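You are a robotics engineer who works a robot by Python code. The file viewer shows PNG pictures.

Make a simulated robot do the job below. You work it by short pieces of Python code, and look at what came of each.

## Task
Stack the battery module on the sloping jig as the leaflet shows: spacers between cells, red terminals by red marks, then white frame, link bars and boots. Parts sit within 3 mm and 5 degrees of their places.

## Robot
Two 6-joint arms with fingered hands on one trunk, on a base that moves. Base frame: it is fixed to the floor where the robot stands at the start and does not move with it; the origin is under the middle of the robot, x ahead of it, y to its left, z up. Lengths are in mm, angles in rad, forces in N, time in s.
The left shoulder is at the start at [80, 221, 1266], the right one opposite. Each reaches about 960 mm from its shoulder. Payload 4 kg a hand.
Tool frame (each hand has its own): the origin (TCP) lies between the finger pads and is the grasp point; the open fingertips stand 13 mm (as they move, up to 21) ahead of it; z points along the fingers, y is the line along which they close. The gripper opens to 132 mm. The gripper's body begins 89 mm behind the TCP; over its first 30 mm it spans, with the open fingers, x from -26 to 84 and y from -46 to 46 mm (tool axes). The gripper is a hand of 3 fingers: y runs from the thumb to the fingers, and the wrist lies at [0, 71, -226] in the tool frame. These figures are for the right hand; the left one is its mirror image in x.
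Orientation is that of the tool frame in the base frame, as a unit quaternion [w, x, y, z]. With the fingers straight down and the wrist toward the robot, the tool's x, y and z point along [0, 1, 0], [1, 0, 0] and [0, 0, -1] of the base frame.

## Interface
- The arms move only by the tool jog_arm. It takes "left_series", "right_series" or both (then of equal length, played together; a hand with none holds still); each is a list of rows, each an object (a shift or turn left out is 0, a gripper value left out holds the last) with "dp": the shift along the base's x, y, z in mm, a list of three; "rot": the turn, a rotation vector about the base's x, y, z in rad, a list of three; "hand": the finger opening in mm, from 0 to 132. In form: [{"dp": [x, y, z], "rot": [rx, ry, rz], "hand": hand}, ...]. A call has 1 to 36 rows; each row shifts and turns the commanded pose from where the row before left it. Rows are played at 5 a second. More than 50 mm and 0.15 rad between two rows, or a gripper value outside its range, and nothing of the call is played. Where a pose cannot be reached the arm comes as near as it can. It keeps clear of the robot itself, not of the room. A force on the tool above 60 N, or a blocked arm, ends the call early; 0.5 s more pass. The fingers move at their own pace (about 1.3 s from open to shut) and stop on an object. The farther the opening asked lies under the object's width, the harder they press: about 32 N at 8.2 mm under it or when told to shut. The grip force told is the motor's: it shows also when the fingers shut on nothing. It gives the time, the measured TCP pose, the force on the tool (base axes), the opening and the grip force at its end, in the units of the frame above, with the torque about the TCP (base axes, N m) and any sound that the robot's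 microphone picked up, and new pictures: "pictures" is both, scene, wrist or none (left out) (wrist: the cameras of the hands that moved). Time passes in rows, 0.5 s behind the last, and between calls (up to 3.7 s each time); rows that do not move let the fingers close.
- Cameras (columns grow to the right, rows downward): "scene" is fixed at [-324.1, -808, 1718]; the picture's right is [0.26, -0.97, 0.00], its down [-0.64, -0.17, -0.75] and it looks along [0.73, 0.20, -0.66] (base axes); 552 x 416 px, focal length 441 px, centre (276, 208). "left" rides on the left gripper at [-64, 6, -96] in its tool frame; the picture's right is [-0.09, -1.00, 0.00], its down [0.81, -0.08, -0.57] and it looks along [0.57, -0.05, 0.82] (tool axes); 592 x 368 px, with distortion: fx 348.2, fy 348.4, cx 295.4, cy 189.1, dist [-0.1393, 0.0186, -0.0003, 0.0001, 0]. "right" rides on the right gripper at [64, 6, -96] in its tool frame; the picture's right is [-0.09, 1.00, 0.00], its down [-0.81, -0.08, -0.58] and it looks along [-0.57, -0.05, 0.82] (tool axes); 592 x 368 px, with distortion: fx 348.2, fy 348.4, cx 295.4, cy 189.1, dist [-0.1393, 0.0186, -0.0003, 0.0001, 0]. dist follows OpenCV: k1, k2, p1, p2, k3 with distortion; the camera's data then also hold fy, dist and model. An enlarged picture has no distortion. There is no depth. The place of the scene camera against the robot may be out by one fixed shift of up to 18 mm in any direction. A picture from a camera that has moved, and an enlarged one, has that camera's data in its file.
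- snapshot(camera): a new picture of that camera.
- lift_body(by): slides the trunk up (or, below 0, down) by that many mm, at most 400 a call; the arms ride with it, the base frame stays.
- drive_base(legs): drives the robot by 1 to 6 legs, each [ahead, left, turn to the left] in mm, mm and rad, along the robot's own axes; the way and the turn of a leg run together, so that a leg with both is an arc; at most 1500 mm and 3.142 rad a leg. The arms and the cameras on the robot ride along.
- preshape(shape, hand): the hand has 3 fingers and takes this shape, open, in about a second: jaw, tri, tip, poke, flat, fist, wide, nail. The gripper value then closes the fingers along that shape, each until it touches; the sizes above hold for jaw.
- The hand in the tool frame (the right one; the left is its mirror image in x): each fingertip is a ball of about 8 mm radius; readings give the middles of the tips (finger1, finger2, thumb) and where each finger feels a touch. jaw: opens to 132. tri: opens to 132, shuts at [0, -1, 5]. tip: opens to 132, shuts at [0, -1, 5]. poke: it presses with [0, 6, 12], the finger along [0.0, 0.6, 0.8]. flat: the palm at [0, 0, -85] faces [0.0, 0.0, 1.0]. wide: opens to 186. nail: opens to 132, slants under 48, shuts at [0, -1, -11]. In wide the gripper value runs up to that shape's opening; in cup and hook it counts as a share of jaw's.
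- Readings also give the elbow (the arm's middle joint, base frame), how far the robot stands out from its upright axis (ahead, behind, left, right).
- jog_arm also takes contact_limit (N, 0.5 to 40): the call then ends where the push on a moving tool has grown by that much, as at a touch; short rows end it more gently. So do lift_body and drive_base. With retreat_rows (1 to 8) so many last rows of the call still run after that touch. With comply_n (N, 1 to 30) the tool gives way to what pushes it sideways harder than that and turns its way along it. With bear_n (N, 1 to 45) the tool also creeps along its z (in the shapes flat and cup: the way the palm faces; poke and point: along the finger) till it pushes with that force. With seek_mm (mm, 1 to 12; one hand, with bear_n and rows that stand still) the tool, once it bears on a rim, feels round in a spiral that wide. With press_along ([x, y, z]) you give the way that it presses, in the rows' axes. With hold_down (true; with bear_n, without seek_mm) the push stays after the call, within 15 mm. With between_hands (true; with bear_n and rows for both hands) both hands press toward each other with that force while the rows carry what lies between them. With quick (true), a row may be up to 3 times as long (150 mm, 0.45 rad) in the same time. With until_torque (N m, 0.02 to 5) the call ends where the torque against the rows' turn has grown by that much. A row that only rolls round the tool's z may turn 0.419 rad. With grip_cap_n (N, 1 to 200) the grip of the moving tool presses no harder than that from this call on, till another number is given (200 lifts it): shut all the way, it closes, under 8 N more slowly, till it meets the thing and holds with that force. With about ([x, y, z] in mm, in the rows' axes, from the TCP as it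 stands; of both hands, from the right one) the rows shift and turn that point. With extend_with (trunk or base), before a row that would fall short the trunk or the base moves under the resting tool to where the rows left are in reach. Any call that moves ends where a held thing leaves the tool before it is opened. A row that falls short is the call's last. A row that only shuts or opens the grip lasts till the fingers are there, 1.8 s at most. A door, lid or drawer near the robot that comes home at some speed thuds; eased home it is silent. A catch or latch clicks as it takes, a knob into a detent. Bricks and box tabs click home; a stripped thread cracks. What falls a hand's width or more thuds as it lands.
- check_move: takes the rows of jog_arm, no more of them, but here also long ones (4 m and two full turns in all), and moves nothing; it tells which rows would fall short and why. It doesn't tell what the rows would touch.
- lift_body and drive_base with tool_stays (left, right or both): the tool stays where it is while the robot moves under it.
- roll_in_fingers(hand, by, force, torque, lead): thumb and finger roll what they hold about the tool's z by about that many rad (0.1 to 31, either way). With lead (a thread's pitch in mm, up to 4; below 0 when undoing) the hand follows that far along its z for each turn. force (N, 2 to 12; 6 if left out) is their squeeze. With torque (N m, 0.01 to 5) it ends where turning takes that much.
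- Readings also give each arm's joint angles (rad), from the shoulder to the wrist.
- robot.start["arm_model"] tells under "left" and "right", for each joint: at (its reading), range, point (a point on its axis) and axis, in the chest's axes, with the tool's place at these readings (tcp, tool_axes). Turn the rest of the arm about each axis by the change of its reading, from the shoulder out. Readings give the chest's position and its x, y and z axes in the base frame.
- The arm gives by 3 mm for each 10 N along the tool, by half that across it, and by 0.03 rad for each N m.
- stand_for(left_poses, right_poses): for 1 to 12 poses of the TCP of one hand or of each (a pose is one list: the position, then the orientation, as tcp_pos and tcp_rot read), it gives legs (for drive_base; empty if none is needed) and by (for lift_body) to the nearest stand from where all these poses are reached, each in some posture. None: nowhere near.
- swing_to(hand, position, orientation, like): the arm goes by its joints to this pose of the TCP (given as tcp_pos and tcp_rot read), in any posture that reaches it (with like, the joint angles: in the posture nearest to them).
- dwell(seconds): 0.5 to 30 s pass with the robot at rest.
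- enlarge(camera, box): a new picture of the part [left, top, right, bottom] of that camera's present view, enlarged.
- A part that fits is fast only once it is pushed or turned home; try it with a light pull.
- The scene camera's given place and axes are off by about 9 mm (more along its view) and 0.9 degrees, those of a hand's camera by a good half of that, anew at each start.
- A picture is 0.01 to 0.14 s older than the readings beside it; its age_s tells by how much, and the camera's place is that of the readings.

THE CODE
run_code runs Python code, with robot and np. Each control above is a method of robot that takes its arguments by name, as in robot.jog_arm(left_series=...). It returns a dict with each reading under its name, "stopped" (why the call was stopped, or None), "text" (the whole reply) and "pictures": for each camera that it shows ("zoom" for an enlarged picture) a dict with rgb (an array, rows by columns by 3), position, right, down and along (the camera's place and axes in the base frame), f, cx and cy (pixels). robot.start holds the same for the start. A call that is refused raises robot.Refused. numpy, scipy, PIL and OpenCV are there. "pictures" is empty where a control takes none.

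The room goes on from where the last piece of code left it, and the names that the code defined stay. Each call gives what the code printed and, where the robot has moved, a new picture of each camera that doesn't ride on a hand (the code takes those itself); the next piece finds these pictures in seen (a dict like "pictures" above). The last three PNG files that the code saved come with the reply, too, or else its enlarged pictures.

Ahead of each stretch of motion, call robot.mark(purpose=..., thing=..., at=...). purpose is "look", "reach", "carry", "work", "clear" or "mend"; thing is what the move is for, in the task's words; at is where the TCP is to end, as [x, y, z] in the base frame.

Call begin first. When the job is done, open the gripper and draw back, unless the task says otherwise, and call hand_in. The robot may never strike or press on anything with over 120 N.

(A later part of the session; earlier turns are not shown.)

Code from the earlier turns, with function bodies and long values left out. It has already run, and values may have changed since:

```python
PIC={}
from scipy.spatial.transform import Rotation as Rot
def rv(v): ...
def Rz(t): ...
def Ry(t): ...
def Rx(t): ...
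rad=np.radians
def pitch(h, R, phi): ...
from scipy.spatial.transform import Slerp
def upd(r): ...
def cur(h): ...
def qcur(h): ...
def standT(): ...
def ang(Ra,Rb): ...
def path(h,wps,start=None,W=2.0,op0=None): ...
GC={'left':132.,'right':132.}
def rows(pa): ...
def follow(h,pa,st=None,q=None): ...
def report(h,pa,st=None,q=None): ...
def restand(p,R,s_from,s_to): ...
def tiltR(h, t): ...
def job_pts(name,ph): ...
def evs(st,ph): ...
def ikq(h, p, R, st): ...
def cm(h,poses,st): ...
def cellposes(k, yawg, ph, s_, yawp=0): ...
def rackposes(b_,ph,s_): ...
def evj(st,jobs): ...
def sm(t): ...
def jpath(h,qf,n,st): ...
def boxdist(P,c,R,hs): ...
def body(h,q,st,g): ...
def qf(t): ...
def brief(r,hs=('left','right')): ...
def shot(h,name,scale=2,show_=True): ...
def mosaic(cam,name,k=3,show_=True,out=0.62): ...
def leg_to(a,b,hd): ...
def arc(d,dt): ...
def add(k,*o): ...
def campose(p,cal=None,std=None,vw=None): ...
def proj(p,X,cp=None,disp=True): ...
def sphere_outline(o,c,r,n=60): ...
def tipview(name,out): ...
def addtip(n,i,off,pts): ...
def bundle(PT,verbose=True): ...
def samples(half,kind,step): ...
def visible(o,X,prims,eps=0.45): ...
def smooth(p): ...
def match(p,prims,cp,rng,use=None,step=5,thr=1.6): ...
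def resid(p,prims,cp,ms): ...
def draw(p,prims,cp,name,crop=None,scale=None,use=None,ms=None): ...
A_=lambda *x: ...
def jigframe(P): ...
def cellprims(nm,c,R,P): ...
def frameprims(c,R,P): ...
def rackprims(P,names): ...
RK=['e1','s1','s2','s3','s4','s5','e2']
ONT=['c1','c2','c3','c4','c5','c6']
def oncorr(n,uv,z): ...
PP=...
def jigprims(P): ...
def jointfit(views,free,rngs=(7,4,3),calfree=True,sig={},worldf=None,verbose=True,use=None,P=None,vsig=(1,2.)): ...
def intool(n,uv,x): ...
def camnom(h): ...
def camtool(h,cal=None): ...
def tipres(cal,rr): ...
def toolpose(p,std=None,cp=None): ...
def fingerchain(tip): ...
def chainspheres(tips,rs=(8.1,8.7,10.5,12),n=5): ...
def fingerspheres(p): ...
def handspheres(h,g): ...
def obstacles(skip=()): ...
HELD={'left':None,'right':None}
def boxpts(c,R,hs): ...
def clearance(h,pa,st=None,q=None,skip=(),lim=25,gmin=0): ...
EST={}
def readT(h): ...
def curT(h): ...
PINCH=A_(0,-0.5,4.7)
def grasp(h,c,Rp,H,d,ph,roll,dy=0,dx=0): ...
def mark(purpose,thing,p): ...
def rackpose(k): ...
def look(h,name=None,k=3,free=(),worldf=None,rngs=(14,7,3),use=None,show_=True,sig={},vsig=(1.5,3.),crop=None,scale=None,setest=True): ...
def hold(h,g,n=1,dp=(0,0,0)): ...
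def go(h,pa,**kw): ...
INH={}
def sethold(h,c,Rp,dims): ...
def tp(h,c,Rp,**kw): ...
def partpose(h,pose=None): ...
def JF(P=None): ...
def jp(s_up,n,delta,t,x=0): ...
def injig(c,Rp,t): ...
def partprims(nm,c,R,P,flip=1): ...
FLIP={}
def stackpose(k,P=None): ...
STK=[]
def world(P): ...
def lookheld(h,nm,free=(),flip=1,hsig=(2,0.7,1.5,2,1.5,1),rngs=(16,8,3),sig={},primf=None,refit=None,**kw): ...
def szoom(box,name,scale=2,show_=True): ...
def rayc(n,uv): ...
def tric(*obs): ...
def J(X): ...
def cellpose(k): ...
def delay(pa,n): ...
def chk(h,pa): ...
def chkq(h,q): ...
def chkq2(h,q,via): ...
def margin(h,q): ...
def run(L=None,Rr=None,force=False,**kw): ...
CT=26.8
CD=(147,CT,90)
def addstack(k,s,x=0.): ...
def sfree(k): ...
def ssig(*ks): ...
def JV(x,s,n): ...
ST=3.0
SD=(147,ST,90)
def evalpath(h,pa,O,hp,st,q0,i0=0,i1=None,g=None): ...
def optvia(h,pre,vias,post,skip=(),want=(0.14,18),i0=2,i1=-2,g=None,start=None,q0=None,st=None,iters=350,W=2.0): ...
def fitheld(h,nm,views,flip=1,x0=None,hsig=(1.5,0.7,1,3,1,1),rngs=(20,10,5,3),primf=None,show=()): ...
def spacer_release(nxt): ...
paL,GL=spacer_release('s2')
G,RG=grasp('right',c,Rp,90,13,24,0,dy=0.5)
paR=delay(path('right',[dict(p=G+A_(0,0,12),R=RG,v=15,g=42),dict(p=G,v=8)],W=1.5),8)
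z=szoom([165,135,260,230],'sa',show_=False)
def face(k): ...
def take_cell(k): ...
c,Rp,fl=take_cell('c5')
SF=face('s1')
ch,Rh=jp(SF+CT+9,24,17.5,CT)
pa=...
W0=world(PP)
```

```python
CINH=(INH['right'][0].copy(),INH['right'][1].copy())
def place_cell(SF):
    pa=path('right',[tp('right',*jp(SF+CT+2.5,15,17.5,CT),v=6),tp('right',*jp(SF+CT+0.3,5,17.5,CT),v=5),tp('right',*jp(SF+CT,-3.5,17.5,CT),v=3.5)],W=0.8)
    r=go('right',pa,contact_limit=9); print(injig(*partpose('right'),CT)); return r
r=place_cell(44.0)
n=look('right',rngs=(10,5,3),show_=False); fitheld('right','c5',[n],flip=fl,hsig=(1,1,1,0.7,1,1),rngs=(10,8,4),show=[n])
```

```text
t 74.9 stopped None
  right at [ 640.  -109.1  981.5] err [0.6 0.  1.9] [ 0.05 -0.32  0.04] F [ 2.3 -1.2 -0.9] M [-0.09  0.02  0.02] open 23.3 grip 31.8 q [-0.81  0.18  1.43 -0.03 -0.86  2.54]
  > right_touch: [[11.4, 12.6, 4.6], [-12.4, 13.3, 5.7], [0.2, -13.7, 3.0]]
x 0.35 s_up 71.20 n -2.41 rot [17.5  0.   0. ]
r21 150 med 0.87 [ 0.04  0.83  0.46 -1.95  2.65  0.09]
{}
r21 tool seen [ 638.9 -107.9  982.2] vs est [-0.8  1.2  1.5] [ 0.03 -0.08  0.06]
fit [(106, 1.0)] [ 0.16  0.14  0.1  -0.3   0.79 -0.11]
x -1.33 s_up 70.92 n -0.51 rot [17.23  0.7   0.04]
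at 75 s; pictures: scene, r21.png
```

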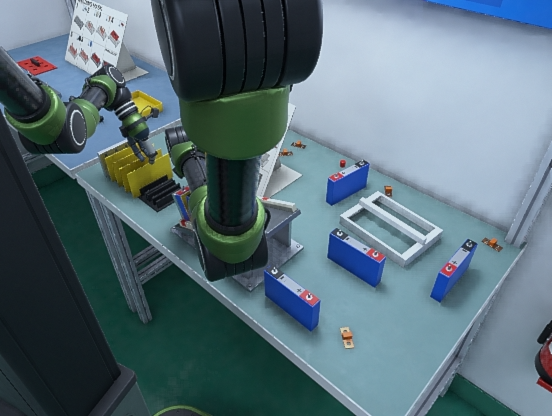

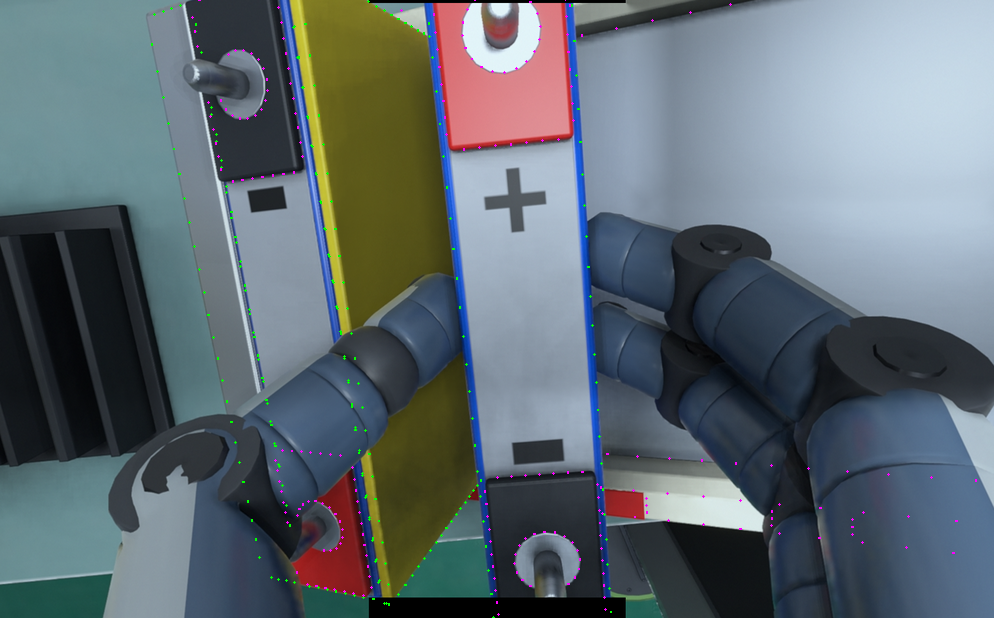

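```python
def cell_release(after):
    p0,R0=EST['right']; HELD['right']=None
    pa=path('right',[dict(p=p0+JV(0,-2,7),v=5),dict(p=p0+JV(0,-9,17),v=5),dict(p=p0+JV(0,-14,28),v=8),dict(p=p0+JV(4,-6,55),v=22,g=36)]+after,W=1.3,op0=31.)
    return [(p0,R0,0.),(p0+JV(0,0,1),R0,31.),(p0+JV(0,0,1),R0,31.)]+pa[1:]
n=look('left',free=['s2_b','s2_a'],sig={'s2_b':0.5,'s2_a':0.5},show_=False)
cs,Rs=rackpose('s2'); GL,RGL=grasp('left',cs,Rs,90,9,8,1.5,dy=-1.5)
paL=path('left',[dict(p=GL+A_(0,0,10),R=RGL,v=8),dict(p=GL,v=5)],W=1)
c,Rp,fl=cellpose('c4'); G,RG=grasp('right',c,Rp,90,13.5,30,0,dy=0.5)
paR=cell_release([dict(p=A_(700,-260,1060),g=46),dict(p=A_(850,-600,1020),R=RG),dict(p=G+A_(-5,5,70)),dict(p=G+A_(0,0,50),v=25)])
report('right',paR); clearance('right',paR); clearance('left',paL)
print(ikq('right',G,RG,standT()))
mark('clear','second cell',paR[-1][0])
r=run(L=delay(paL,14),Rr=paR); addstack('c5',44+CT/2)
def scenefit(ks,box=[165,130,275,235],name='sa'):
    z=szoom(box,name,show_=False)
    jointfit([name],sum([sfree(k) for k in ks],[]),rngs=(8,4,3),calfree=False,sig=ssig(*ks),use=lambda k:k.split('_')[0] in ks); draw(z,world(PP),campose(z),name)
scenefit(['c5'])
nr=look('right',free=['c4_a','c4_b','c4_yaw'],sig={'c4_a':0.7,'c4_b':0.7,'c4_yaw':0.5})
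```

```text
l22 151 med 0.57 [ 0.92  0.72  0.17 -1.55  0.14 -0.56]
{'s2_b': 163.05, 's2_a': 620.28}
l22 tool seen [621.  159.1 960.2] vs est [ 0.6 -1.6 -0.2] [-0.02 -0.21 -0.33]
right rows 27 unreach 0 min margin 0.40 at 22 [ 0.43 -0.01  1.75  0.76 -1.4   1.25] min q4 1.25 max dq 0.14 elbow z 1200 end [ 0.69  0.26  1.25  0.85 -1.42  0.9 ]
  hand clear {'c3': (5.3, 5.5, 30), 'c3_tr': (22.4, 1.0, 35), 's1': (2.8, 5.0, 30)}
  hand clear {'s2': (4.8, 2.5, 0), 's3': (0.8, 5.0, 5)}
[ 0.69  0.3   1.05  0.87 -1.31  0.77]
t 82.6 stopped None
  left at [621.1 161.4 936.5] err [ 1.5 -0.4  1.7] [ 0.23 -0.16  0.05] F [-0.5  0.4  0. ] M [-0.02  0.01  0.01] open 16.4 grip 0.1 q [ 0.49  0.45  0.96  0.56 -1.8   0.75]
  right at [ 898.2 -684.   969.1] err [ 0.5 -1.7 -4.6] [ 0.05 -0.18  0.2 ] F [-0.3  0.3 -0.6] M [-0.05 -0.01  0.  ] open 45.7 grip 0.1 q [ 0.7   0.27  1.24  0.85 -1.43  0.88]
sa 186 med 0.54 
{'c5_x': -0.02, 'c5_s': 57.43, 'c5_n': 0.18, 'c5_rx': -0.57, 'c5_ry': -0.1, 'c5_rz': 0.21}
r23 308 med 0.74 [-0.26 -0.97  1.11 -2.84  0.1  -0.55]
{'c4_a': 900.58, 'c4_b': -681.9, 'c4_yaw': -179.98}
r23 tool seen [ 897.9 -683.2  970.7] vs est [-0.1  0.1 -0.2] [0.04 0.25 0.3 ]
at 83 s; pictures: scene, sa.png, r23.png
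```

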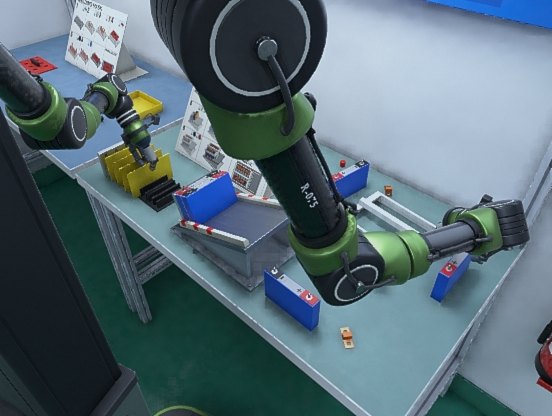

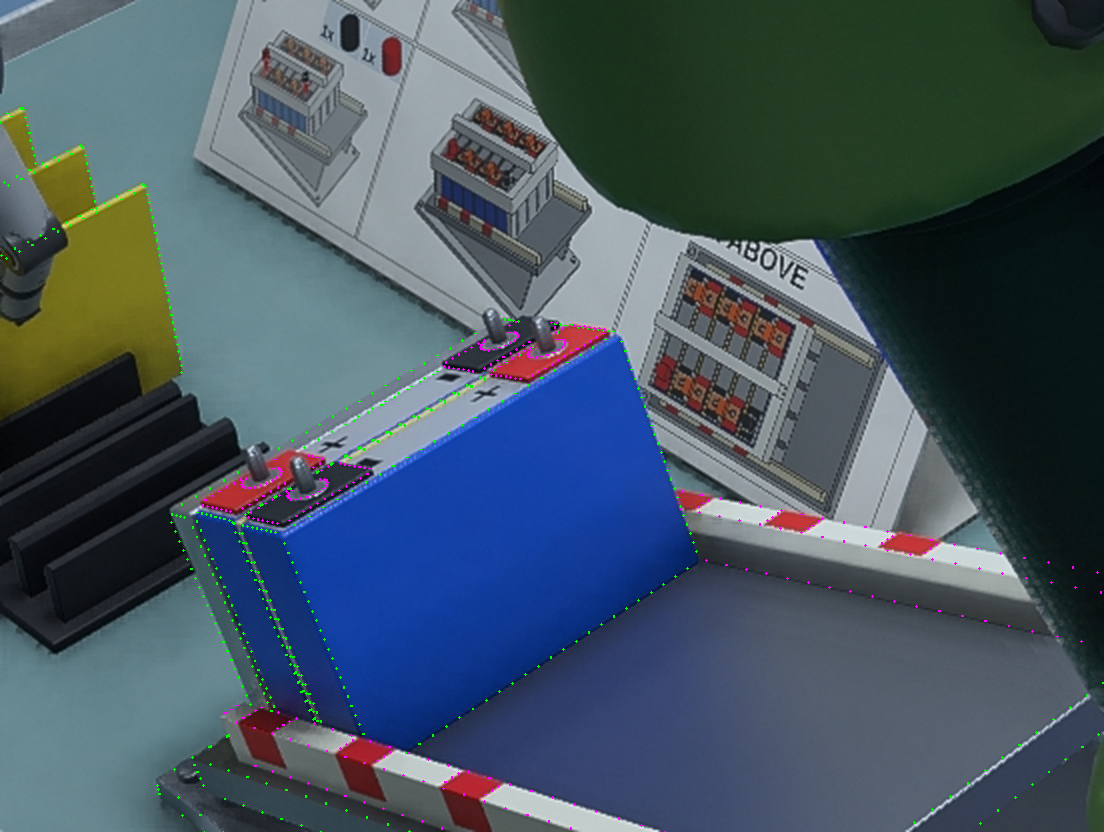

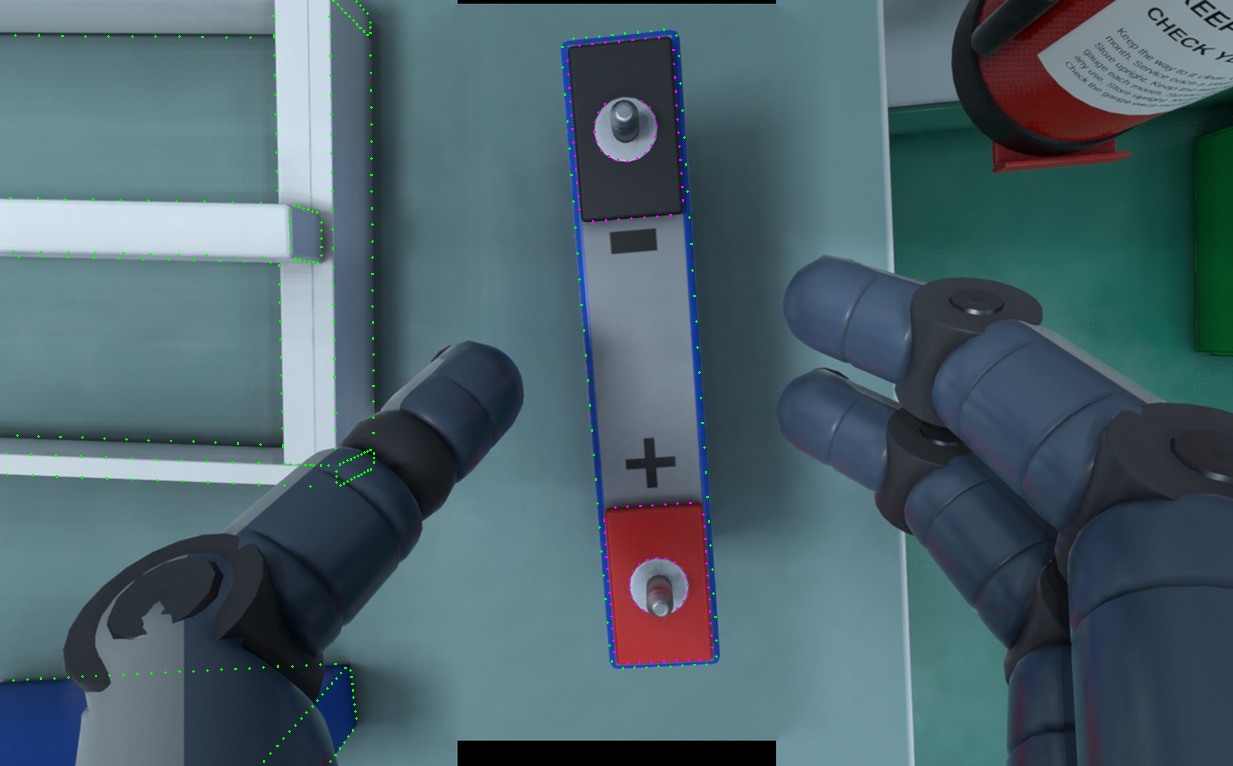

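```python
def spacer_take(k):
    n=look('left',rngs=(10,5,3),show_=False); cs,Rs=rackpose(k); t,R=EST['left']; v=(t+R@PINCH-cs)@Rs; print('pinch in part',v.round(1))
    r=go('left',hold('left',0,2,(0,float(np.clip(-v[1],-1,3)),0)))
    sethold('left',cs,Rs,SD); RK.remove(k); return cs,Rs
def spacer_carry(cs,Rs,SF,t=ST,delta=19,g=2,want=(0.1,16)):
    ch,Rh=jp(SF+t+9,23,delta,t); top=(JF()[0]+JV(0,SF-13,104))
    return optvia('left',[tp('left',cs+A_(0,0,58),Rs,v=20)],[tp('left',A_(680,(cs[1]+top[1])/2-20,top[2]+12),Rz(0.15)@Rx(rad(10))@Ry(rad(-18)),v=42),tp('left',A_(665,top[1]-35,top[2]+36),Rx(rad(-5))@Ry(rad(-8)),v=42)],[tp('left',ch+A_(0,-10,35),Rh,v=30),tp('left',ch,Rh,v=20)],i0=4,i1=-3,g=g,want=want,iters=400)
def spacer_measure(k,box=[165,120,285,235],scene=True):
    n=look('left',show_=False,use=lambda x:True); vs=[n]
    if scene: szoom(box,'sa',show_=False); vs.append('sa')
    fitheld('left',k,vs,x0=(-0.5,0,0.5,-1.2,0.6,-0.3),rngs=(20,14,8,4,3),show=vs); return n
cs,Rs=spacer_take('s2'); SF=face('c5')
paL=spacer_carry(cs,Rs,SF)
c,Rp,fl=cellpose('c4'); G,RG=grasp('right',c,Rp,90,13.5,30,0,dy=0.5)
paR=path('right',[dict(p=G+A_(0,0,12),R=RG,v=15,g=42),dict(p=G,v=8)],W=1.5)
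report('left',paL); clearance('left',paL,gmin=2); clearance('right',paR)
```

```text
l24 127 med 0.42 [ 0.05  0.01  0.34 -1.12  0.45 -0.28]
{}
l24 tool seen [620.2 161.7 936.4] vs est [-0.3  0.2  0.6] [0.3  0.13 0.12]
pinch in part [ 0.5 -1.5 82.5]
t 84.3 stopped None
  left at [619.2 164.  935.2] err [-0.9  0.8 -1.2] [ 0.15 -0.24 -0.06] F [0.3 0.9 0.2] M [0.03 0.04 0.03] open 1.2 grip 30.9 q [ 0.49  0.45  0.96  0.55 -1.8   0.75]
  > left_touch: [[-12.5, 0.8, 4.0], [11.7, 1.1, 4.6], [-0.2, -2.6, 3.8]]
opt (np.float64(0.07965732492036648), np.float64(16.53776540304248)) [[ 23. -14. -17.   8.  -4.  12.]
 [  7.  13.  -2.   3.  -3.   4.]]
left rows 18 unreach 0 min margin 0.08 at 4 [ 0.47  0.38  1.24  0.59 -1.93  0.89] min q4 0.93 max dq 0.20 elbow z 1202 end [-0.06  0.07  1.7   0.73 -1.77  1.44]
  hand clear {'s3': (1.1, 0.0, 5), 'c5': (22.2, 18.0, 2)}
  part clear {'deck': (23.0, 18.0), 'railn': (7.3, 18.0), 'railbn': (23.0, 18.0), 'railf': (7.3, 18.0), 'railbf': (23.0, 18.0), 'rackbase': (-11.4, 1.0), 'e1': (19.5, 9.5), 'c3': (18.9, 10.0), 'c3_tr': (21.4, 11.0), 'c3_sk': (24.5, 10.5), 's1': (20.3, 11.0), 'c5': (9.6, 18.0), 'c5_tr': (23.3, 13.5), 'c5_sr': (22.8, 12.5), 'c5_tk': (16.5, 12.5), 'c5_sk': (18.6, 12.0), 'table': (6.0, 0.0)}
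  hand clear {'c4': (8.0, 4.0, 15), 'c4_tr': (20.6, 3.0, 16), 'c4_tk': (20.1, 4.0, 0)}
at 84 s; pictures: scene, 532_zoom.png, 533_zoom.png, 534_zoom.png
```

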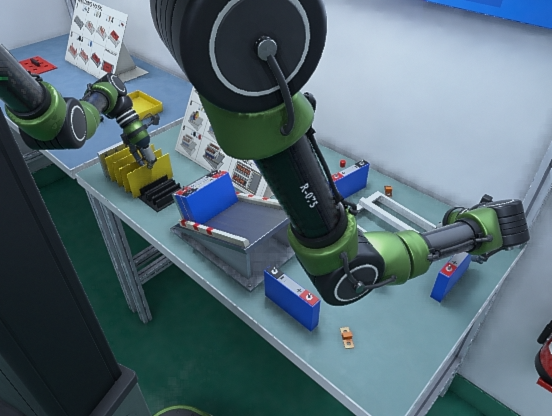

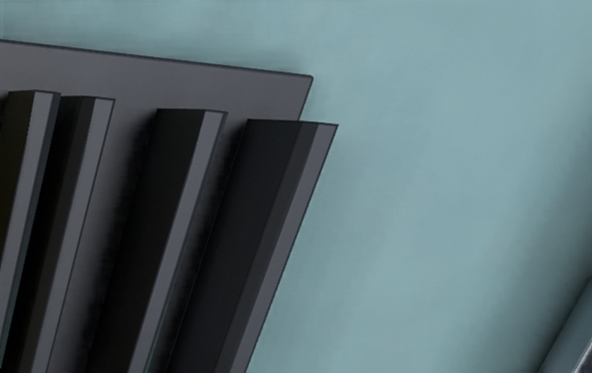

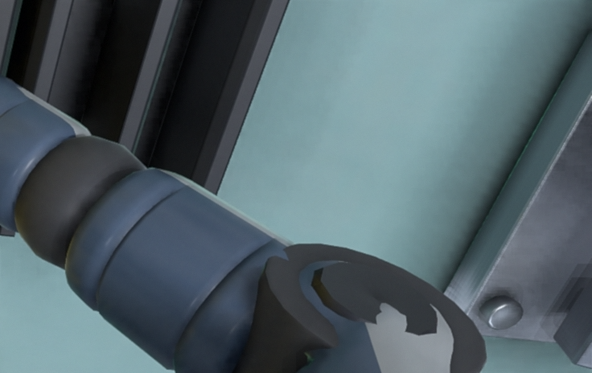

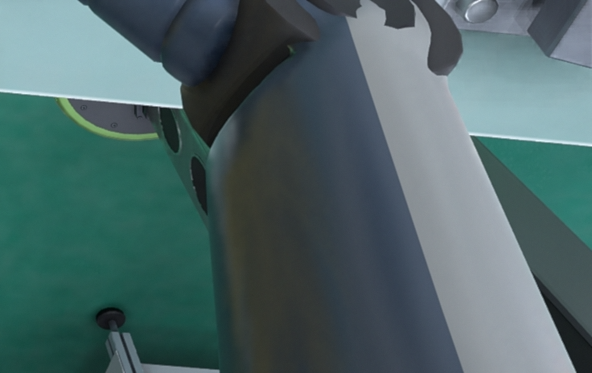

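```python
mark('carry','second spacer',tp('left',*jp(SF+ST,0,19,ST))['p'])
r=run(L=paL,Rr=delay(paR,6))
n=spacer_measure('s2')
```

```text
t 89.2 stopped None
  left at [ 641.8 -124.3 1013.7] err [ 1.6  0.2 -0.8] [ 0.2  -0.15  0.08] F [ 0.   0.  -0.7] M [-0.    0.01  0.02] open 1.4 grip 32.6 q [-0.06  0.07  1.71  0.73 -1.77  1.44]
  right at [ 899.2 -683.1  923.3] err [ 1.  -1.2 -0.4] [ 0.07 -0.69 -0.35] F [-0.   0.2  0.3] M [-0.06 -0.02  0.01] open 42.4 grip 0.1 q [ 0.7   0.29  1.06  0.88 -1.31  0.76]
  > left_touch: [[-12.2, 1.5, 4.0], [10.8, 0.8, 4.2], [-0.3, -1.6, 2.8]]
l25 136 med 0.71 [-0.95 -1.04  1.62 -2.67  4.47  1.75]
{}
l25 tool seen [ 640.3 -123.1 1012.6] vs est [-1.   1.4 -1.4] [-0.13 -0.02  0.1 ]
fit [(73, 0.4), (139, 0.87)] [ 1.05 -0.01 -0.11 -4.68  0.34 -0.15]
x 0.60 s_up 87.35 n 19.81 rot [14.19  0.32 -0.  ]
at 89 s; pictures: scene, l25.png, sa.png
```

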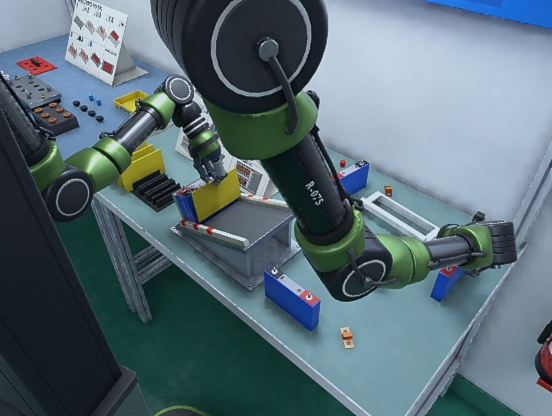

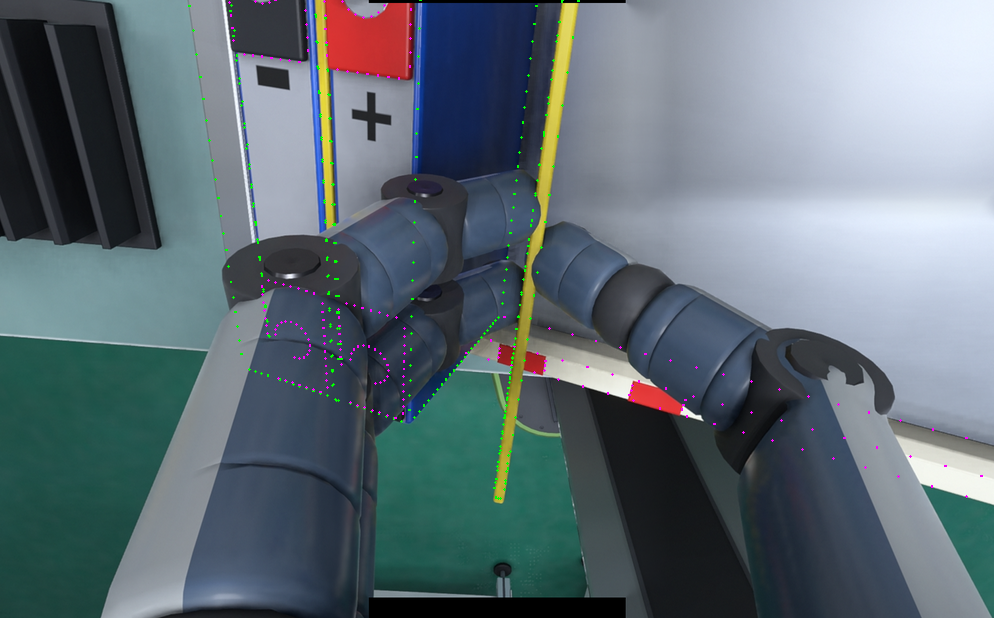

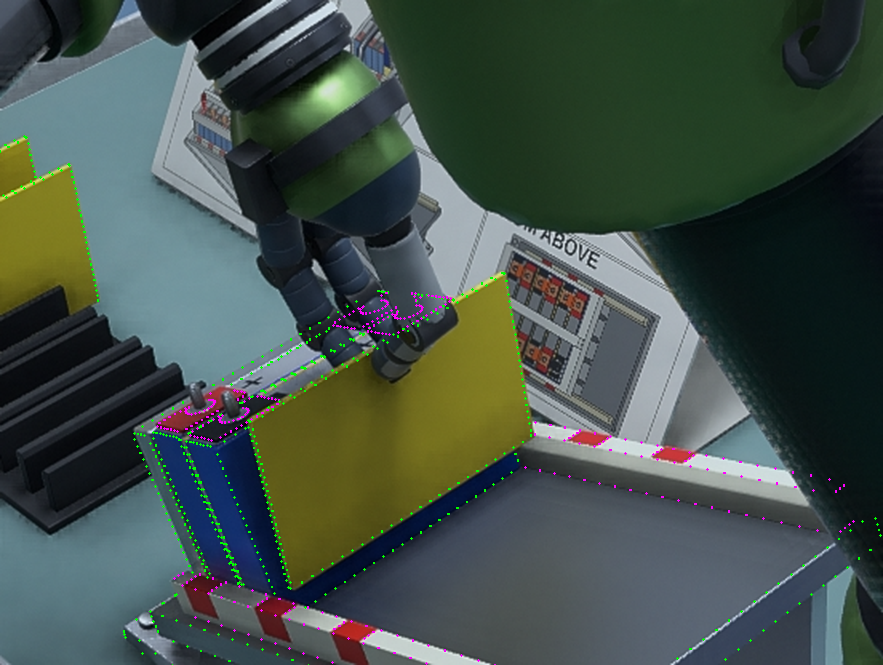

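```python
def tidy():
    for k in STK: PP.update({k+'_n':0.,k+'_rx':0.,k+'_ry':0.})
def sx(ks): return sum([[k+'_x',k+'_s',k+'_rz'] for k in ks],[])
def sxs(ks):
    d={}
    for k in ks: d.update({k+'_x':0.7,k+'_s':0.7,k+'_rz':0.3})
    return d
tidy(); PP.update(e1_s=7.,c3_s=27.6,s1_s=42.5,c5_s=57.4)
jointfit(['r13'],sx(['e1','c3']),rngs=(5,3),calfree=False,sig=sxs(['e1','c3']),use=lambda k:k.split('_')[0] not in('s1','c5'))
jointfit(['l25','r21'],sx(['s1']),rngs=(8,5,3),calfree=False,sig=sxs(['s1']),use=lambda k:k.split('_')[0] not in('c5',))
jointfit(['l25','sa'],sx(['c5']),rngs=(8,5,3),calfree=False,sig=sxs(['c5']))
t,R=toolpose(PIC['l25']); print(t-EST['left'][0]); EST['left']=(t,R)
fitheld('left','s2',['l25','sa'],rngs=(14,8,4,3))
SF=face('c5')
for d in(19,20.5):
    pa=path('left',[tp('left',*jp(SF+ST+3,15,d,ST),v=6),tp('left',*jp(SF+ST+0.6,5,d,ST),v=5),tp('left',*jp(SF+ST,0,d,ST),v=3)],W=0.8); clearance('left',pa,gmin=0,lim=10)
```

```text
r13 249 med 0.37 [ 0.72  0.15  1.34  0.4  -0.19 -0.92]
{'e1_x': -0.22, 'e1_s': 6.93, 'e1_rz': 0.06, 'c3_x': 0.5, 'c3_s': 27.67, 'c3_rz': -0.02}
l25 85 med 0.48 [ 0.02 -0.05  1.09  0.68  1.4   1.12]
r21 122 med 0.47 [ 0.57  0.89  0.59 -0.3  -0.54  0.11]
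{'s1_x': 0.13, 's1_s': 42.21, 's1_rz': -0.1}
l25 133 med 0.57 [ 0.28 -0.48  1.28 -0.78 -0.03 -1.01]
sa 626 med 0.61 
{'c5_x': -0.31, 'c5_s': 57.32, 'c5_rz': 0.2}
[-0.07 -0.67  0.44]
fit [(76, 0.41), (128, 0.88)] [-0.49  0.    0.45  0.    0.48  0.01]
x -0.53 s_up 87.79 n 20.53 rot [14.5   0.71  0.08]
  hand clear {'c5': (2.2, 6.0, 4)}
  part clear {'deck': (0.0, 6.0), 'railn': (4.6, 1.5), 'railbn': (0.9, 6.0), 'railf': (4.8, 2.0), 'railbf': (0.9, 6.0), 'c5': (0.4, 6.0)}
  hand clear {'c5': (4.3, 6.0, 4)}
  part clear {'deck': (0.0, 6.0), 'railn': (4.6, 1.0), 'railbn': (0.9, 6.0), 'railf': (4.8, 2.0), 'railbf': (0.9, 6.0), 'c5': (0.4, 6.0)}
at 89 s; pictures: none, as the robot has not moved
```

```python
def place_spacer(k,SF,d=19.5,box=[165,120,285,235],scene=True):
    pa=path('left',[tp('left',*jp(SF+ST+3,16,d,ST),v=6),tp('left',*jp(SF+ST+0.5,5,d,ST),v=5),tp('left',*jp(SF+ST-0.2,-2.0,d,ST),v=3)],W=0.8)
    r=go('left',pa,contact_limit=3); n=look('left',show_=False,rngs=(10,5,3)); vs=[n]
    if scene: szoom(box,'sa',show_=False); vs.append('sa')
    fitheld('left',k,vs,rngs=(14,8,4,3),show=vs)
place_spacer('s2',SF)
```

```text
t 90.9 stopped None
  left at [ 640.9 -124.3  988.9] err [1.2 1.7 1.4] [-0.55 -0.03 -0.08] F [-0.6  0.3  1.3] M [0.01 0.03 0.01] open 1.4 grip 31.8 q [-0.1   0.04  1.68  0.64 -1.69  1.41]
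  > left_touch: [[-12.1, 1.9, 4.1], [10.9, 0.8, 3.5], [0.1, -1.7, 2.6]]
l26 136 med 0.48 [ 0.24 -0.35  0.9  -0.28 -2.48 -3.62]
{}
l26 tool seen [ 639.6 -124.5  989.6] vs est [-0.8  0.5  1.2] [-0.26  0.21 -0.05]
fit [(77, 0.39), (120, 0.67)] [-0.06 -0.1   0.56 -0.07 -0.22 -0.  ]
x -0.13 s_up 73.61 n 0.77 rot [19.17 -0.01 -0.05]
at 91 s; pictures: scene, l26.png, sa.png
```

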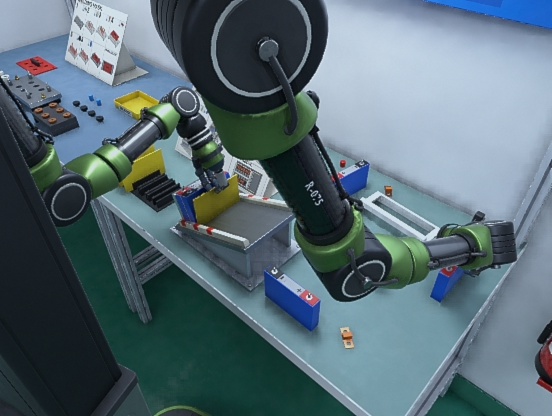

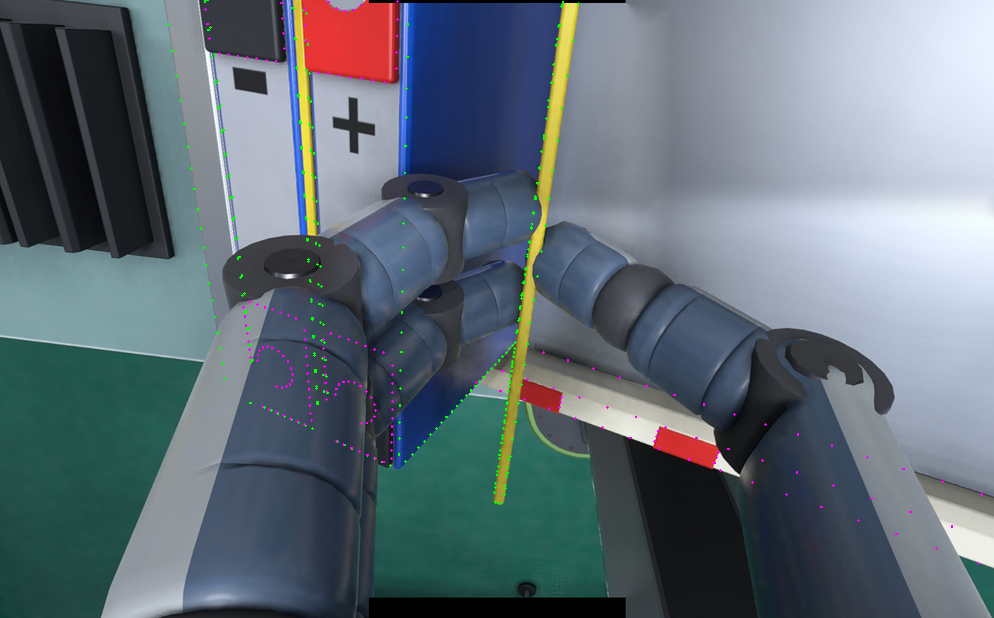

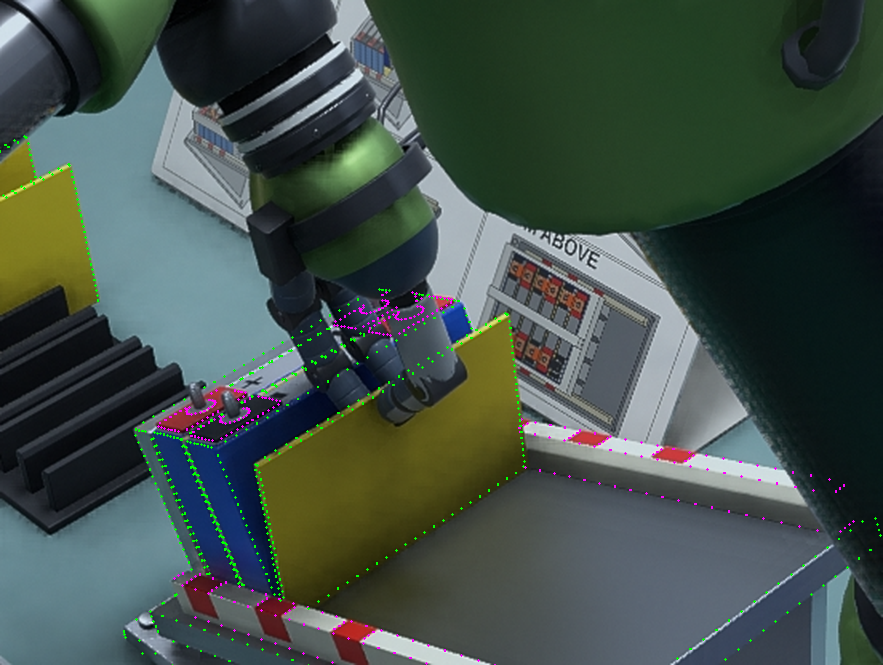

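```python
def cm(h,poses,st):
    m=9;q0=None
    for p,R in poses:
        q=ikq(h,p,R,st)
        if q is None: return -1
        if q0 is not None: q=q+2*np.pi*np.round((q0-q)/2/np.pi)
        q0=q; m=min(m,margin(h,q),(q[2]-0.35)*0.6,(-q[4]-0.15))
    return m
def seq_cell(k,i,ph):
    c,Rp,fl=cellpose(k); G,RG=grasp('right',c,Rp,90,13,ph,0); s=14+30*i+27
    P,RP=grasp('right',*jp(s,0,17.5,CT),90,13,ph,0); top=1092 if k!='c6' else P[2]+50
    out=[(G,RG),(G+A_(0,0,60),RG)]; sl=Slerp([0,1],Rot.from_matrix([RG,RP])); G1=A_(G[0]+(50 if k=='c1' else 0),G[1]+15,top); P1=A_(P[0],P[1]-25,max(top-10,P[2]+45))
    for f in np.linspace(0,1,5): out.append((G1*(1-f)+P1*f,sl(0.25+0.75*f).as_matrix()))
    return out+[(P,RP)]
def seq_rack(k,s):
    cs,Rs=rackpose(k); ph,ro=(8,1.5) if k[0]=='s' else (15,8); G,RG=grasp('left',cs,Rs,90,9,ph,ro); P,RP=grasp('left',*jp(s,0,19 if k[0]=='s' else 17,3),90,9,ph,ro-4)
    return [(G,RG),(G+A_(0,0,55),RG),(P+A_(10,20,125),pitch('left',RP,rad(8))),(P+A_(0,0,25),RP),(P,RP)]
def evA(st,order=('c1','c6','c2')):
    o=[cm('left',seq_rack(k,s),st) for k,s in(('s3',104),('s4',134),('s5',164),('e2',205))]
    c=[max((cm('right',seq_cell(k,3+i,ph),st),ph) for ph in(-10,0,10,20,30)) for i,k in enumerate(order)]
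    return o,c
print('here',evA(standT()))
for order in(('c1','c6','c2'),('c2','c6','c1')):
    res=[]
    for a in range(200,321,30):
        for b in range(-190,41,30):
            for hd in(0,0.15,0.3,0.45):
                o,c=evA((a,b,hd,1576),order); res.append((min(o+[x[0] for x in c]),(a,b,hd),o,c))
    res.sort(key=lambda x:-x[0])
    for x in res[:7]: print(x[1],np.round(x[2],2),[(round(float(m),2),p) for m,p in x[3]])
    print()
```

```text
here ([np.float64(0.08047218088714958), -1, -1, -1], [(np.float64(-0.8534480396844093), 30), (-1, 30), (np.float64(-0.8882495030481978), -10)])
(200, -160, 0.45) [0.19 0.15 0.13 0.22] [(0.11, -10), (0.11, 20), (0.14, 0)]
(200, -190, 0.45) [0.16 0.14 0.12 0.21] [(0.1, -10), (0.17, 20), (0.2, 0)]
(200, -130, 0.3) [0.18 0.14 0.1  0.18] [(0.09, -10), (0.13, 30), (0.21, 10)]
(230, -160, 0.45) [0.15 0.11 0.09 0.17] [(0.07, -10), (0.14, 10), (0.14, 0)]
(230, -100, 0.3) [0.2  0.14 0.09 0.17] [(0.07, 0), (0.07, 20), (0.11, 10)]
(230, -130, 0.3) [0.15 0.1  0.06 0.15] [(0.1, -10), (0.16, 20), (0.12, 0)]
(260, -100, 0.3) [0.17 0.11 0.06 0.14] [(0.06, -10), (0.1, 10), (0.07, 0)]

(200, -190, 0.45) [0.16 0.14 0.12 0.21] [(0.26, 0), (0.17, 20), (0.06, -10)]
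(230, -100, 0.3) [0.2  0.14 0.09 0.17] [(0.18, 0), (0.07, 20), (0.06, 0)]
(200, -160, 0.45) [0.19 0.15 0.13 0.22] [(0.22, 0), (0.11, 20), (0.05, 0)]
(200, -100, 0.3) [0.22 0.17 0.13 0.21] [(0.25, 10), (0.04, 30), (0.06, 0)]
(230, -160, 0.3) [0.11 0.07 0.04 0.13] [(0.27, 0), (0.19, 20), (0.05, -10)]
(230, -190, 0.45) [0.12 0.09 0.07 0.16] [(0.18, -10), (0.17, 10), (0.04, -10)]
(260, -70, 0.15) [0.2  0.12 0.06 0.14] [(0.19, 10), (0.11, 20), (0.04, 0)]
at 91 s; pictures: none, as the robot has not moved
```

```python
paL,GL=spacer_release('s3'); report('left',paL); clearance('left',paL,lim=10)
mark('clear','second spacer',paL[-1][0])
p0,R0=EST['right']
paR=[(p0,R0,GC['right'])]*12+[(p0,R0,0.)]*6
r=run(L=paL,Rr=paR); addstack('s2',SF+ST/2)
z=szoom([165,130,275,235],'sa',show_=False)
jointfit(['sa'],sfree('s2'),rngs=(8,4,3),calfree=False,sig=ssig('s2'),use=lambda k:k=='s2'); draw(z,world(PP),campose(z),'sa')
```

```text
left rows 18 unreach 0 min margin 0.09 at 15 [ 0.49  0.38  1.23  0.65 -1.92  0.82] min q4 0.86 max dq 0.16 elbow z 1203 end [ 0.54  0.55  0.86  0.54 -1.84  0.71]
  hand clear {'c5': (0.7, 6.0, 0)}
t 95.5 stopped None
  left at [619.6 199.8 961.4] err [ 0.4 -1.6  0.6] [-0.44 -0.1  -0.38] F [-0.3 -0.3 -0.2] M [-0.01  0.    0.03] open 15.7 grip 0.1 q [ 0.54  0.53  0.9   0.55 -1.85  0.71]
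  right at [ 899.2 -682.6  922.9] err [ 0.4  0.  -0.6] [-0.1  -0.59 -0.25] F [ 0.8 -0.3 -0.4] M [-0.03  0.02 -0.03] open 22.4 grip 32.1 q [ 0.7   0.29  1.06  0.88 -1.31  0.76]
  > right_touch: [[11.6, 13.8, 5.0], [-12.1, 14.4, 5.0], [-0.3, -13.2, 3.6]]
sa 127 med 0.37 
{'s2_x': -0.19, 's2_s': 71.85, 's2_n': -0.14, 's2_rx': 0.34, 's2_ry': -0.11, 's2_rz': -0.31}
at 96 s; pictures: scene, sa.png
```

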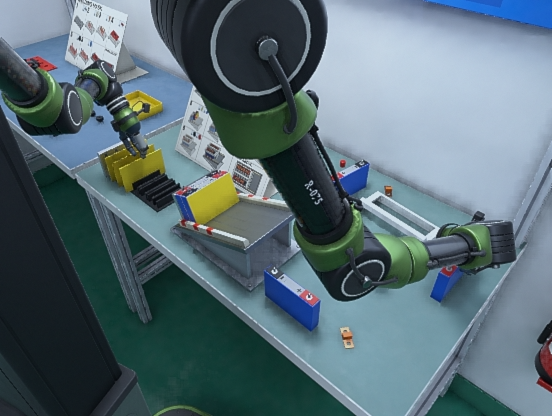

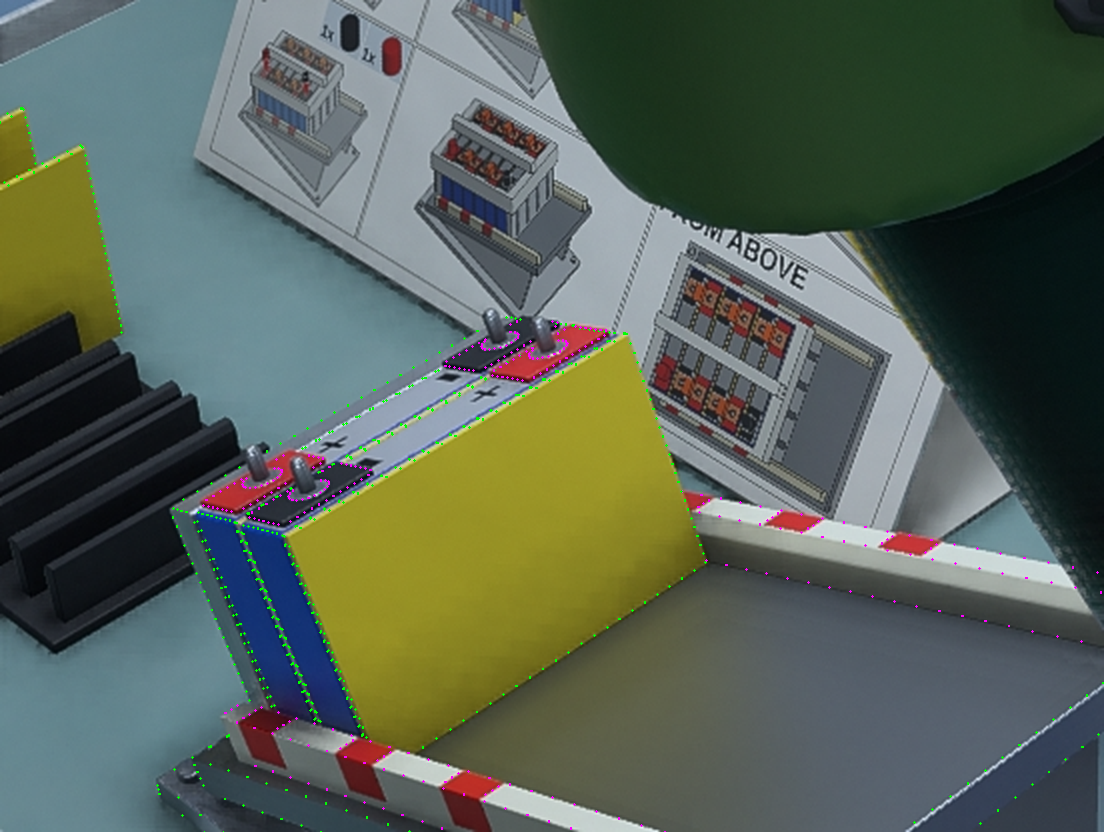

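```python
tidy(); PP['s2_s']=72.1
def spacer_descend(k):
    n=look('left',free=[k+'_b',k+'_a'],sig={k+'_b':0.5,k+'_a':0.5},show_=False)
    cs,Rs=rackpose(k); GL,RGL=grasp('left',cs,Rs,90,9,8,1.5,dy=-1.8)
    return path('left',[dict(p=GL+A_(0,0,10),R=RGL,v=8),dict(p=GL,v=5)],W=1)
def cell_measure(k):
    # start from the known lateral seat in the fingers
    c0,R0,d=INH['right']; R1=rv(A_(0,0,0))@R0@Rz(rad(0.65)); INH['right']=(c0+R0@A_(0,0,0)+A_(0,1.0-c0[1],0),R1,d)
    n=look('right',show_=False); fitheld('right',k,[n],flip=FLIP[k],hsig=(1.5,1,1.5,0.7,0.7,1),rngs=(18,14,14,8,8,4),show=[n]); return n
paL=spacer_descend('s3')
c,Rp,fl=take_cell('c4'); SF=face('s2'); ch,Rh=jp(SF+CT+9,24,17.5,CT)
pa=optvia('right',[tp('right',c+A_(0,0,45),Rp,v=25)],[tp('right',A_(860,-590,970),Rp),tp('right',A_(720,-340,1020),Rh)],[tp('right',ch+JV(0,40,22),Rh,v=40),tp('right',ch,Rh,v=20)],g=25,i0=3,i1=-3,want=(0.15,20),iters=200)
report('right',pa); clearance('right',pa,gmin=25)
mark('carry','third cell',tp('right',*jp(SF+CT,0,17.5,CT))['p'])
r=run(L=delay(paL,6),Rr=pa)
n=cell_measure('c4')
```

```text
l27 124 med 0.60 [-0.94  0.18  0.63 -2.    1.21 -1.45]
{'s3_b': 203.2, 's3_a': 619.99}
l27 tool seen [619.1 199.7 960.7] vs est [-0.4 -0.8 -0.5] [-0.35  0.08 -0.28]
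opt (np.float64(0.40467679655968863), np.float64(21.49033583801544)) [[-7. 11. -2. -0. -1.  0.]
 [-8.  7.  5.  1. -0. -0.]]
right rows 21 unreach 0 min margin 0.40 at 7 [ 0.41 -0.01  1.84  0.75 -1.44  1.3 ] min q4 1.05 max dq 0.16 elbow z 1199 end [-0.82  0.1   1.61 -0.11 -0.92  2.52]
  hand clear {'s2': (23.2, 21.0, 30)}
  part clear {'deck': (24.0, 21.0), 'railn': (8.1, 21.0), 'railbn': (24.0, 21.0), 'railf': (8.1, 21.0), 'railbf': (24.0, 21.0), 'c2_sr': (21.8, 6.5), 'c5': (13.3, 21.0), 's2': (9.9, 21.0), 'table': (0.0, 0.0)}
t 100.9 stopped None
  left at [620.3 200.6 934.2] err [ 0.9 -1.  -0.7] [-0.01 -0.59  0.23] F [-0.9 -0.5  0.4] M [ 0.06 -0.03  0.02] open 15.7 grip 0.1 q [ 0.54  0.56  0.77  0.54 -1.76  0.67]
  right at [ 639.5 -136.6 1015.4] err [ 0.1  0.2 -2.2] [-0.09 -0.5  -0.37] F [-0.3 -0.9 -7.9] M [-0.02  0.01  0.03] open 22.7 grip 31.9 q [-0.83  0.09  1.62 -0.13 -0.92  2.53]
  > right_touch: [[11.8, 13.6, 4.7], [-11.6, 13.3, 5.4], [0.0, -12.7, 2.8]]
r28 301 med 0.78 [ 1.1   0.45 -0.03 -0.14  1.95  0.98]
{}
r28 tool seen [ 639.1 -135.9 1018.2] vs est [-0.4  0.8  1.9] [-0.15 -0.39 -0.41]
fit [(106, 0.87)] [ 1.03 -0.15 -2.08 -0.13  0.33 -0.01]
x 0.80 s_up 110.32 n 22.26 rot [17.21 -0.06  0.2 ]
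at 101 s; pictures: scene, r28.png
```

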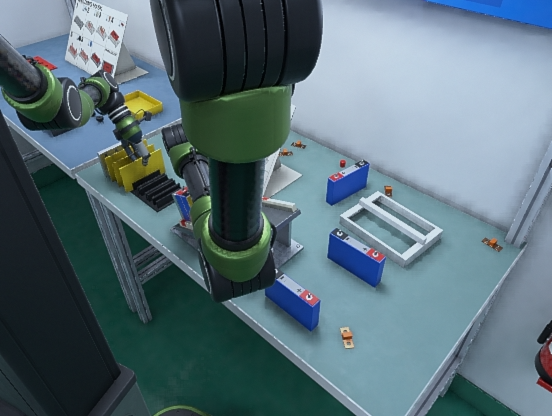

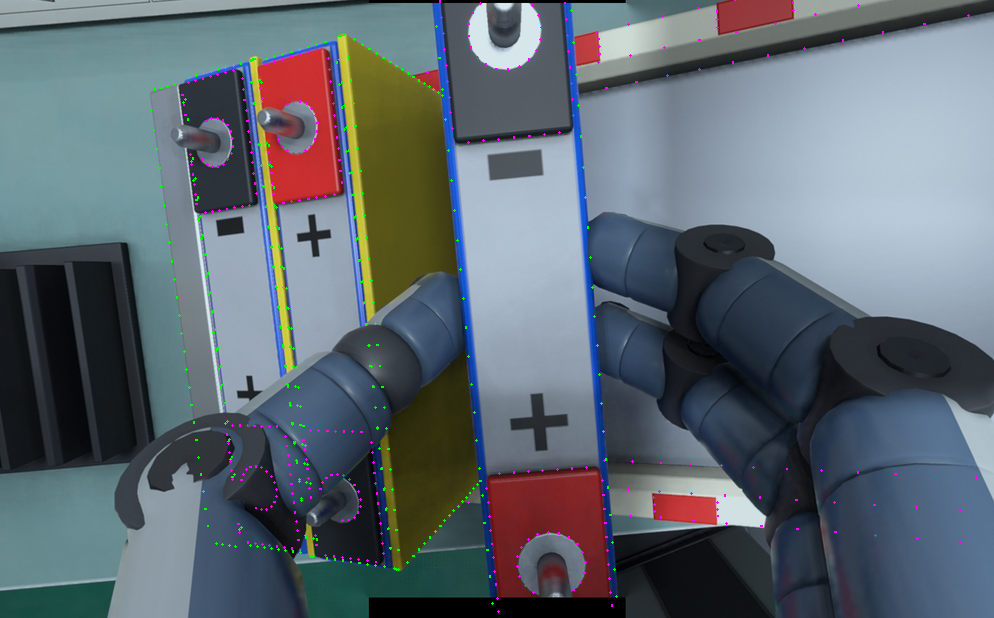

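```python
r=place_cell(face('s2'))
n=look('right',rngs=(10,5,3),show_=False); fitheld('right','c4',[n],flip=fl,hsig=(1,1,1,0.7,1,1),rngs=(10,8,4),show=[n])
# second stand, and where the right hand should wait so that the step brings it over the fourth cell
SA=(205,-160,0.43,1576)
c,Rp,_=cellpose('c1')
for ph in(-10,-5,0,5,10):
    G,RG=grasp('right',c,Rp,90,13,ph,0); print(ph,ikq('right',G,RG,SA),ikq('right',G+A_(0,0,150),RG,SA), restand(G+A_(0,0,150),RG,SA,standT())[0])
```

```text
t 103.4 stopped stopped in row 7 (right hand): the force on the tool changed by as much as was asked; the commanded pose now lies on the row's line, as far along as the tool got
  right at [ 639.3 -137.   992.9] err [ 0.9 -0.8  2.3] [0.13 0.07 0.11] F [ 1.1  1.  -4.7] M [0.02 0.03 0.  ] open 23.0 grip 32.6 q [-0.83  0.09  1.55 -0.13 -0.84  2.54]
  > right_touch: [[12.3, 14.2, 4.3], [-10.9, 13.5, 4.9], [-0.1, -13.5, 3.6]]
x 0.82 s_up 101.74 n -1.65 rot [17.63  0.05  0.13]
r29 252 med 0.87 [-0.29 -0.21 -0.75  1.76  2.36  0.84]
{}
r29 tool seen [ 638.5 -136.3  994.1] vs est [-0.9  0.7  1.2] [-0.09 -0.01  0.02]
fit [(108, 0.88)] [ 0.    0.19  0.2  -0.29 -0.16 -0.33]
x 0.12 s_up 101.94 n -0.10 rot [17.24 -0.07 -0.21]
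-10 [ 1.3  -0.45  1.91  0.67 -1.16  2.17] [ 1.3  -0.45  2.35  0.61 -1.51  2.44] [ 534.79 -718.48 1074.52]
-5 [ 1.23 -0.49  1.94  0.61 -1.05  2.19] [ 1.23 -0.49  2.38  0.53 -1.42  2.44] [ 534.84 -718.08 1074.57]
0 [ 1.15 -0.52  1.96  0.54 -0.95  2.23] [ 1.15 -0.53  2.41  0.44 -1.33  2.45] [ 534.9  -717.67 1074.59]
5 [ 1.06 -0.55  1.98  0.44 -0.84  2.3 ] [ 1.06 -0.57  2.43  0.34 -1.24  2.49] [ 534.96 -717.27 1074.57]
10 [ 0.96 -0.58  1.98  0.3  -0.73  2.41] [ 0.96 -0.61  2.44  0.22 -1.14  2.55] [ 535.02 -716.87 1074.52]
at 103 s; pictures: scene, r29.png
```

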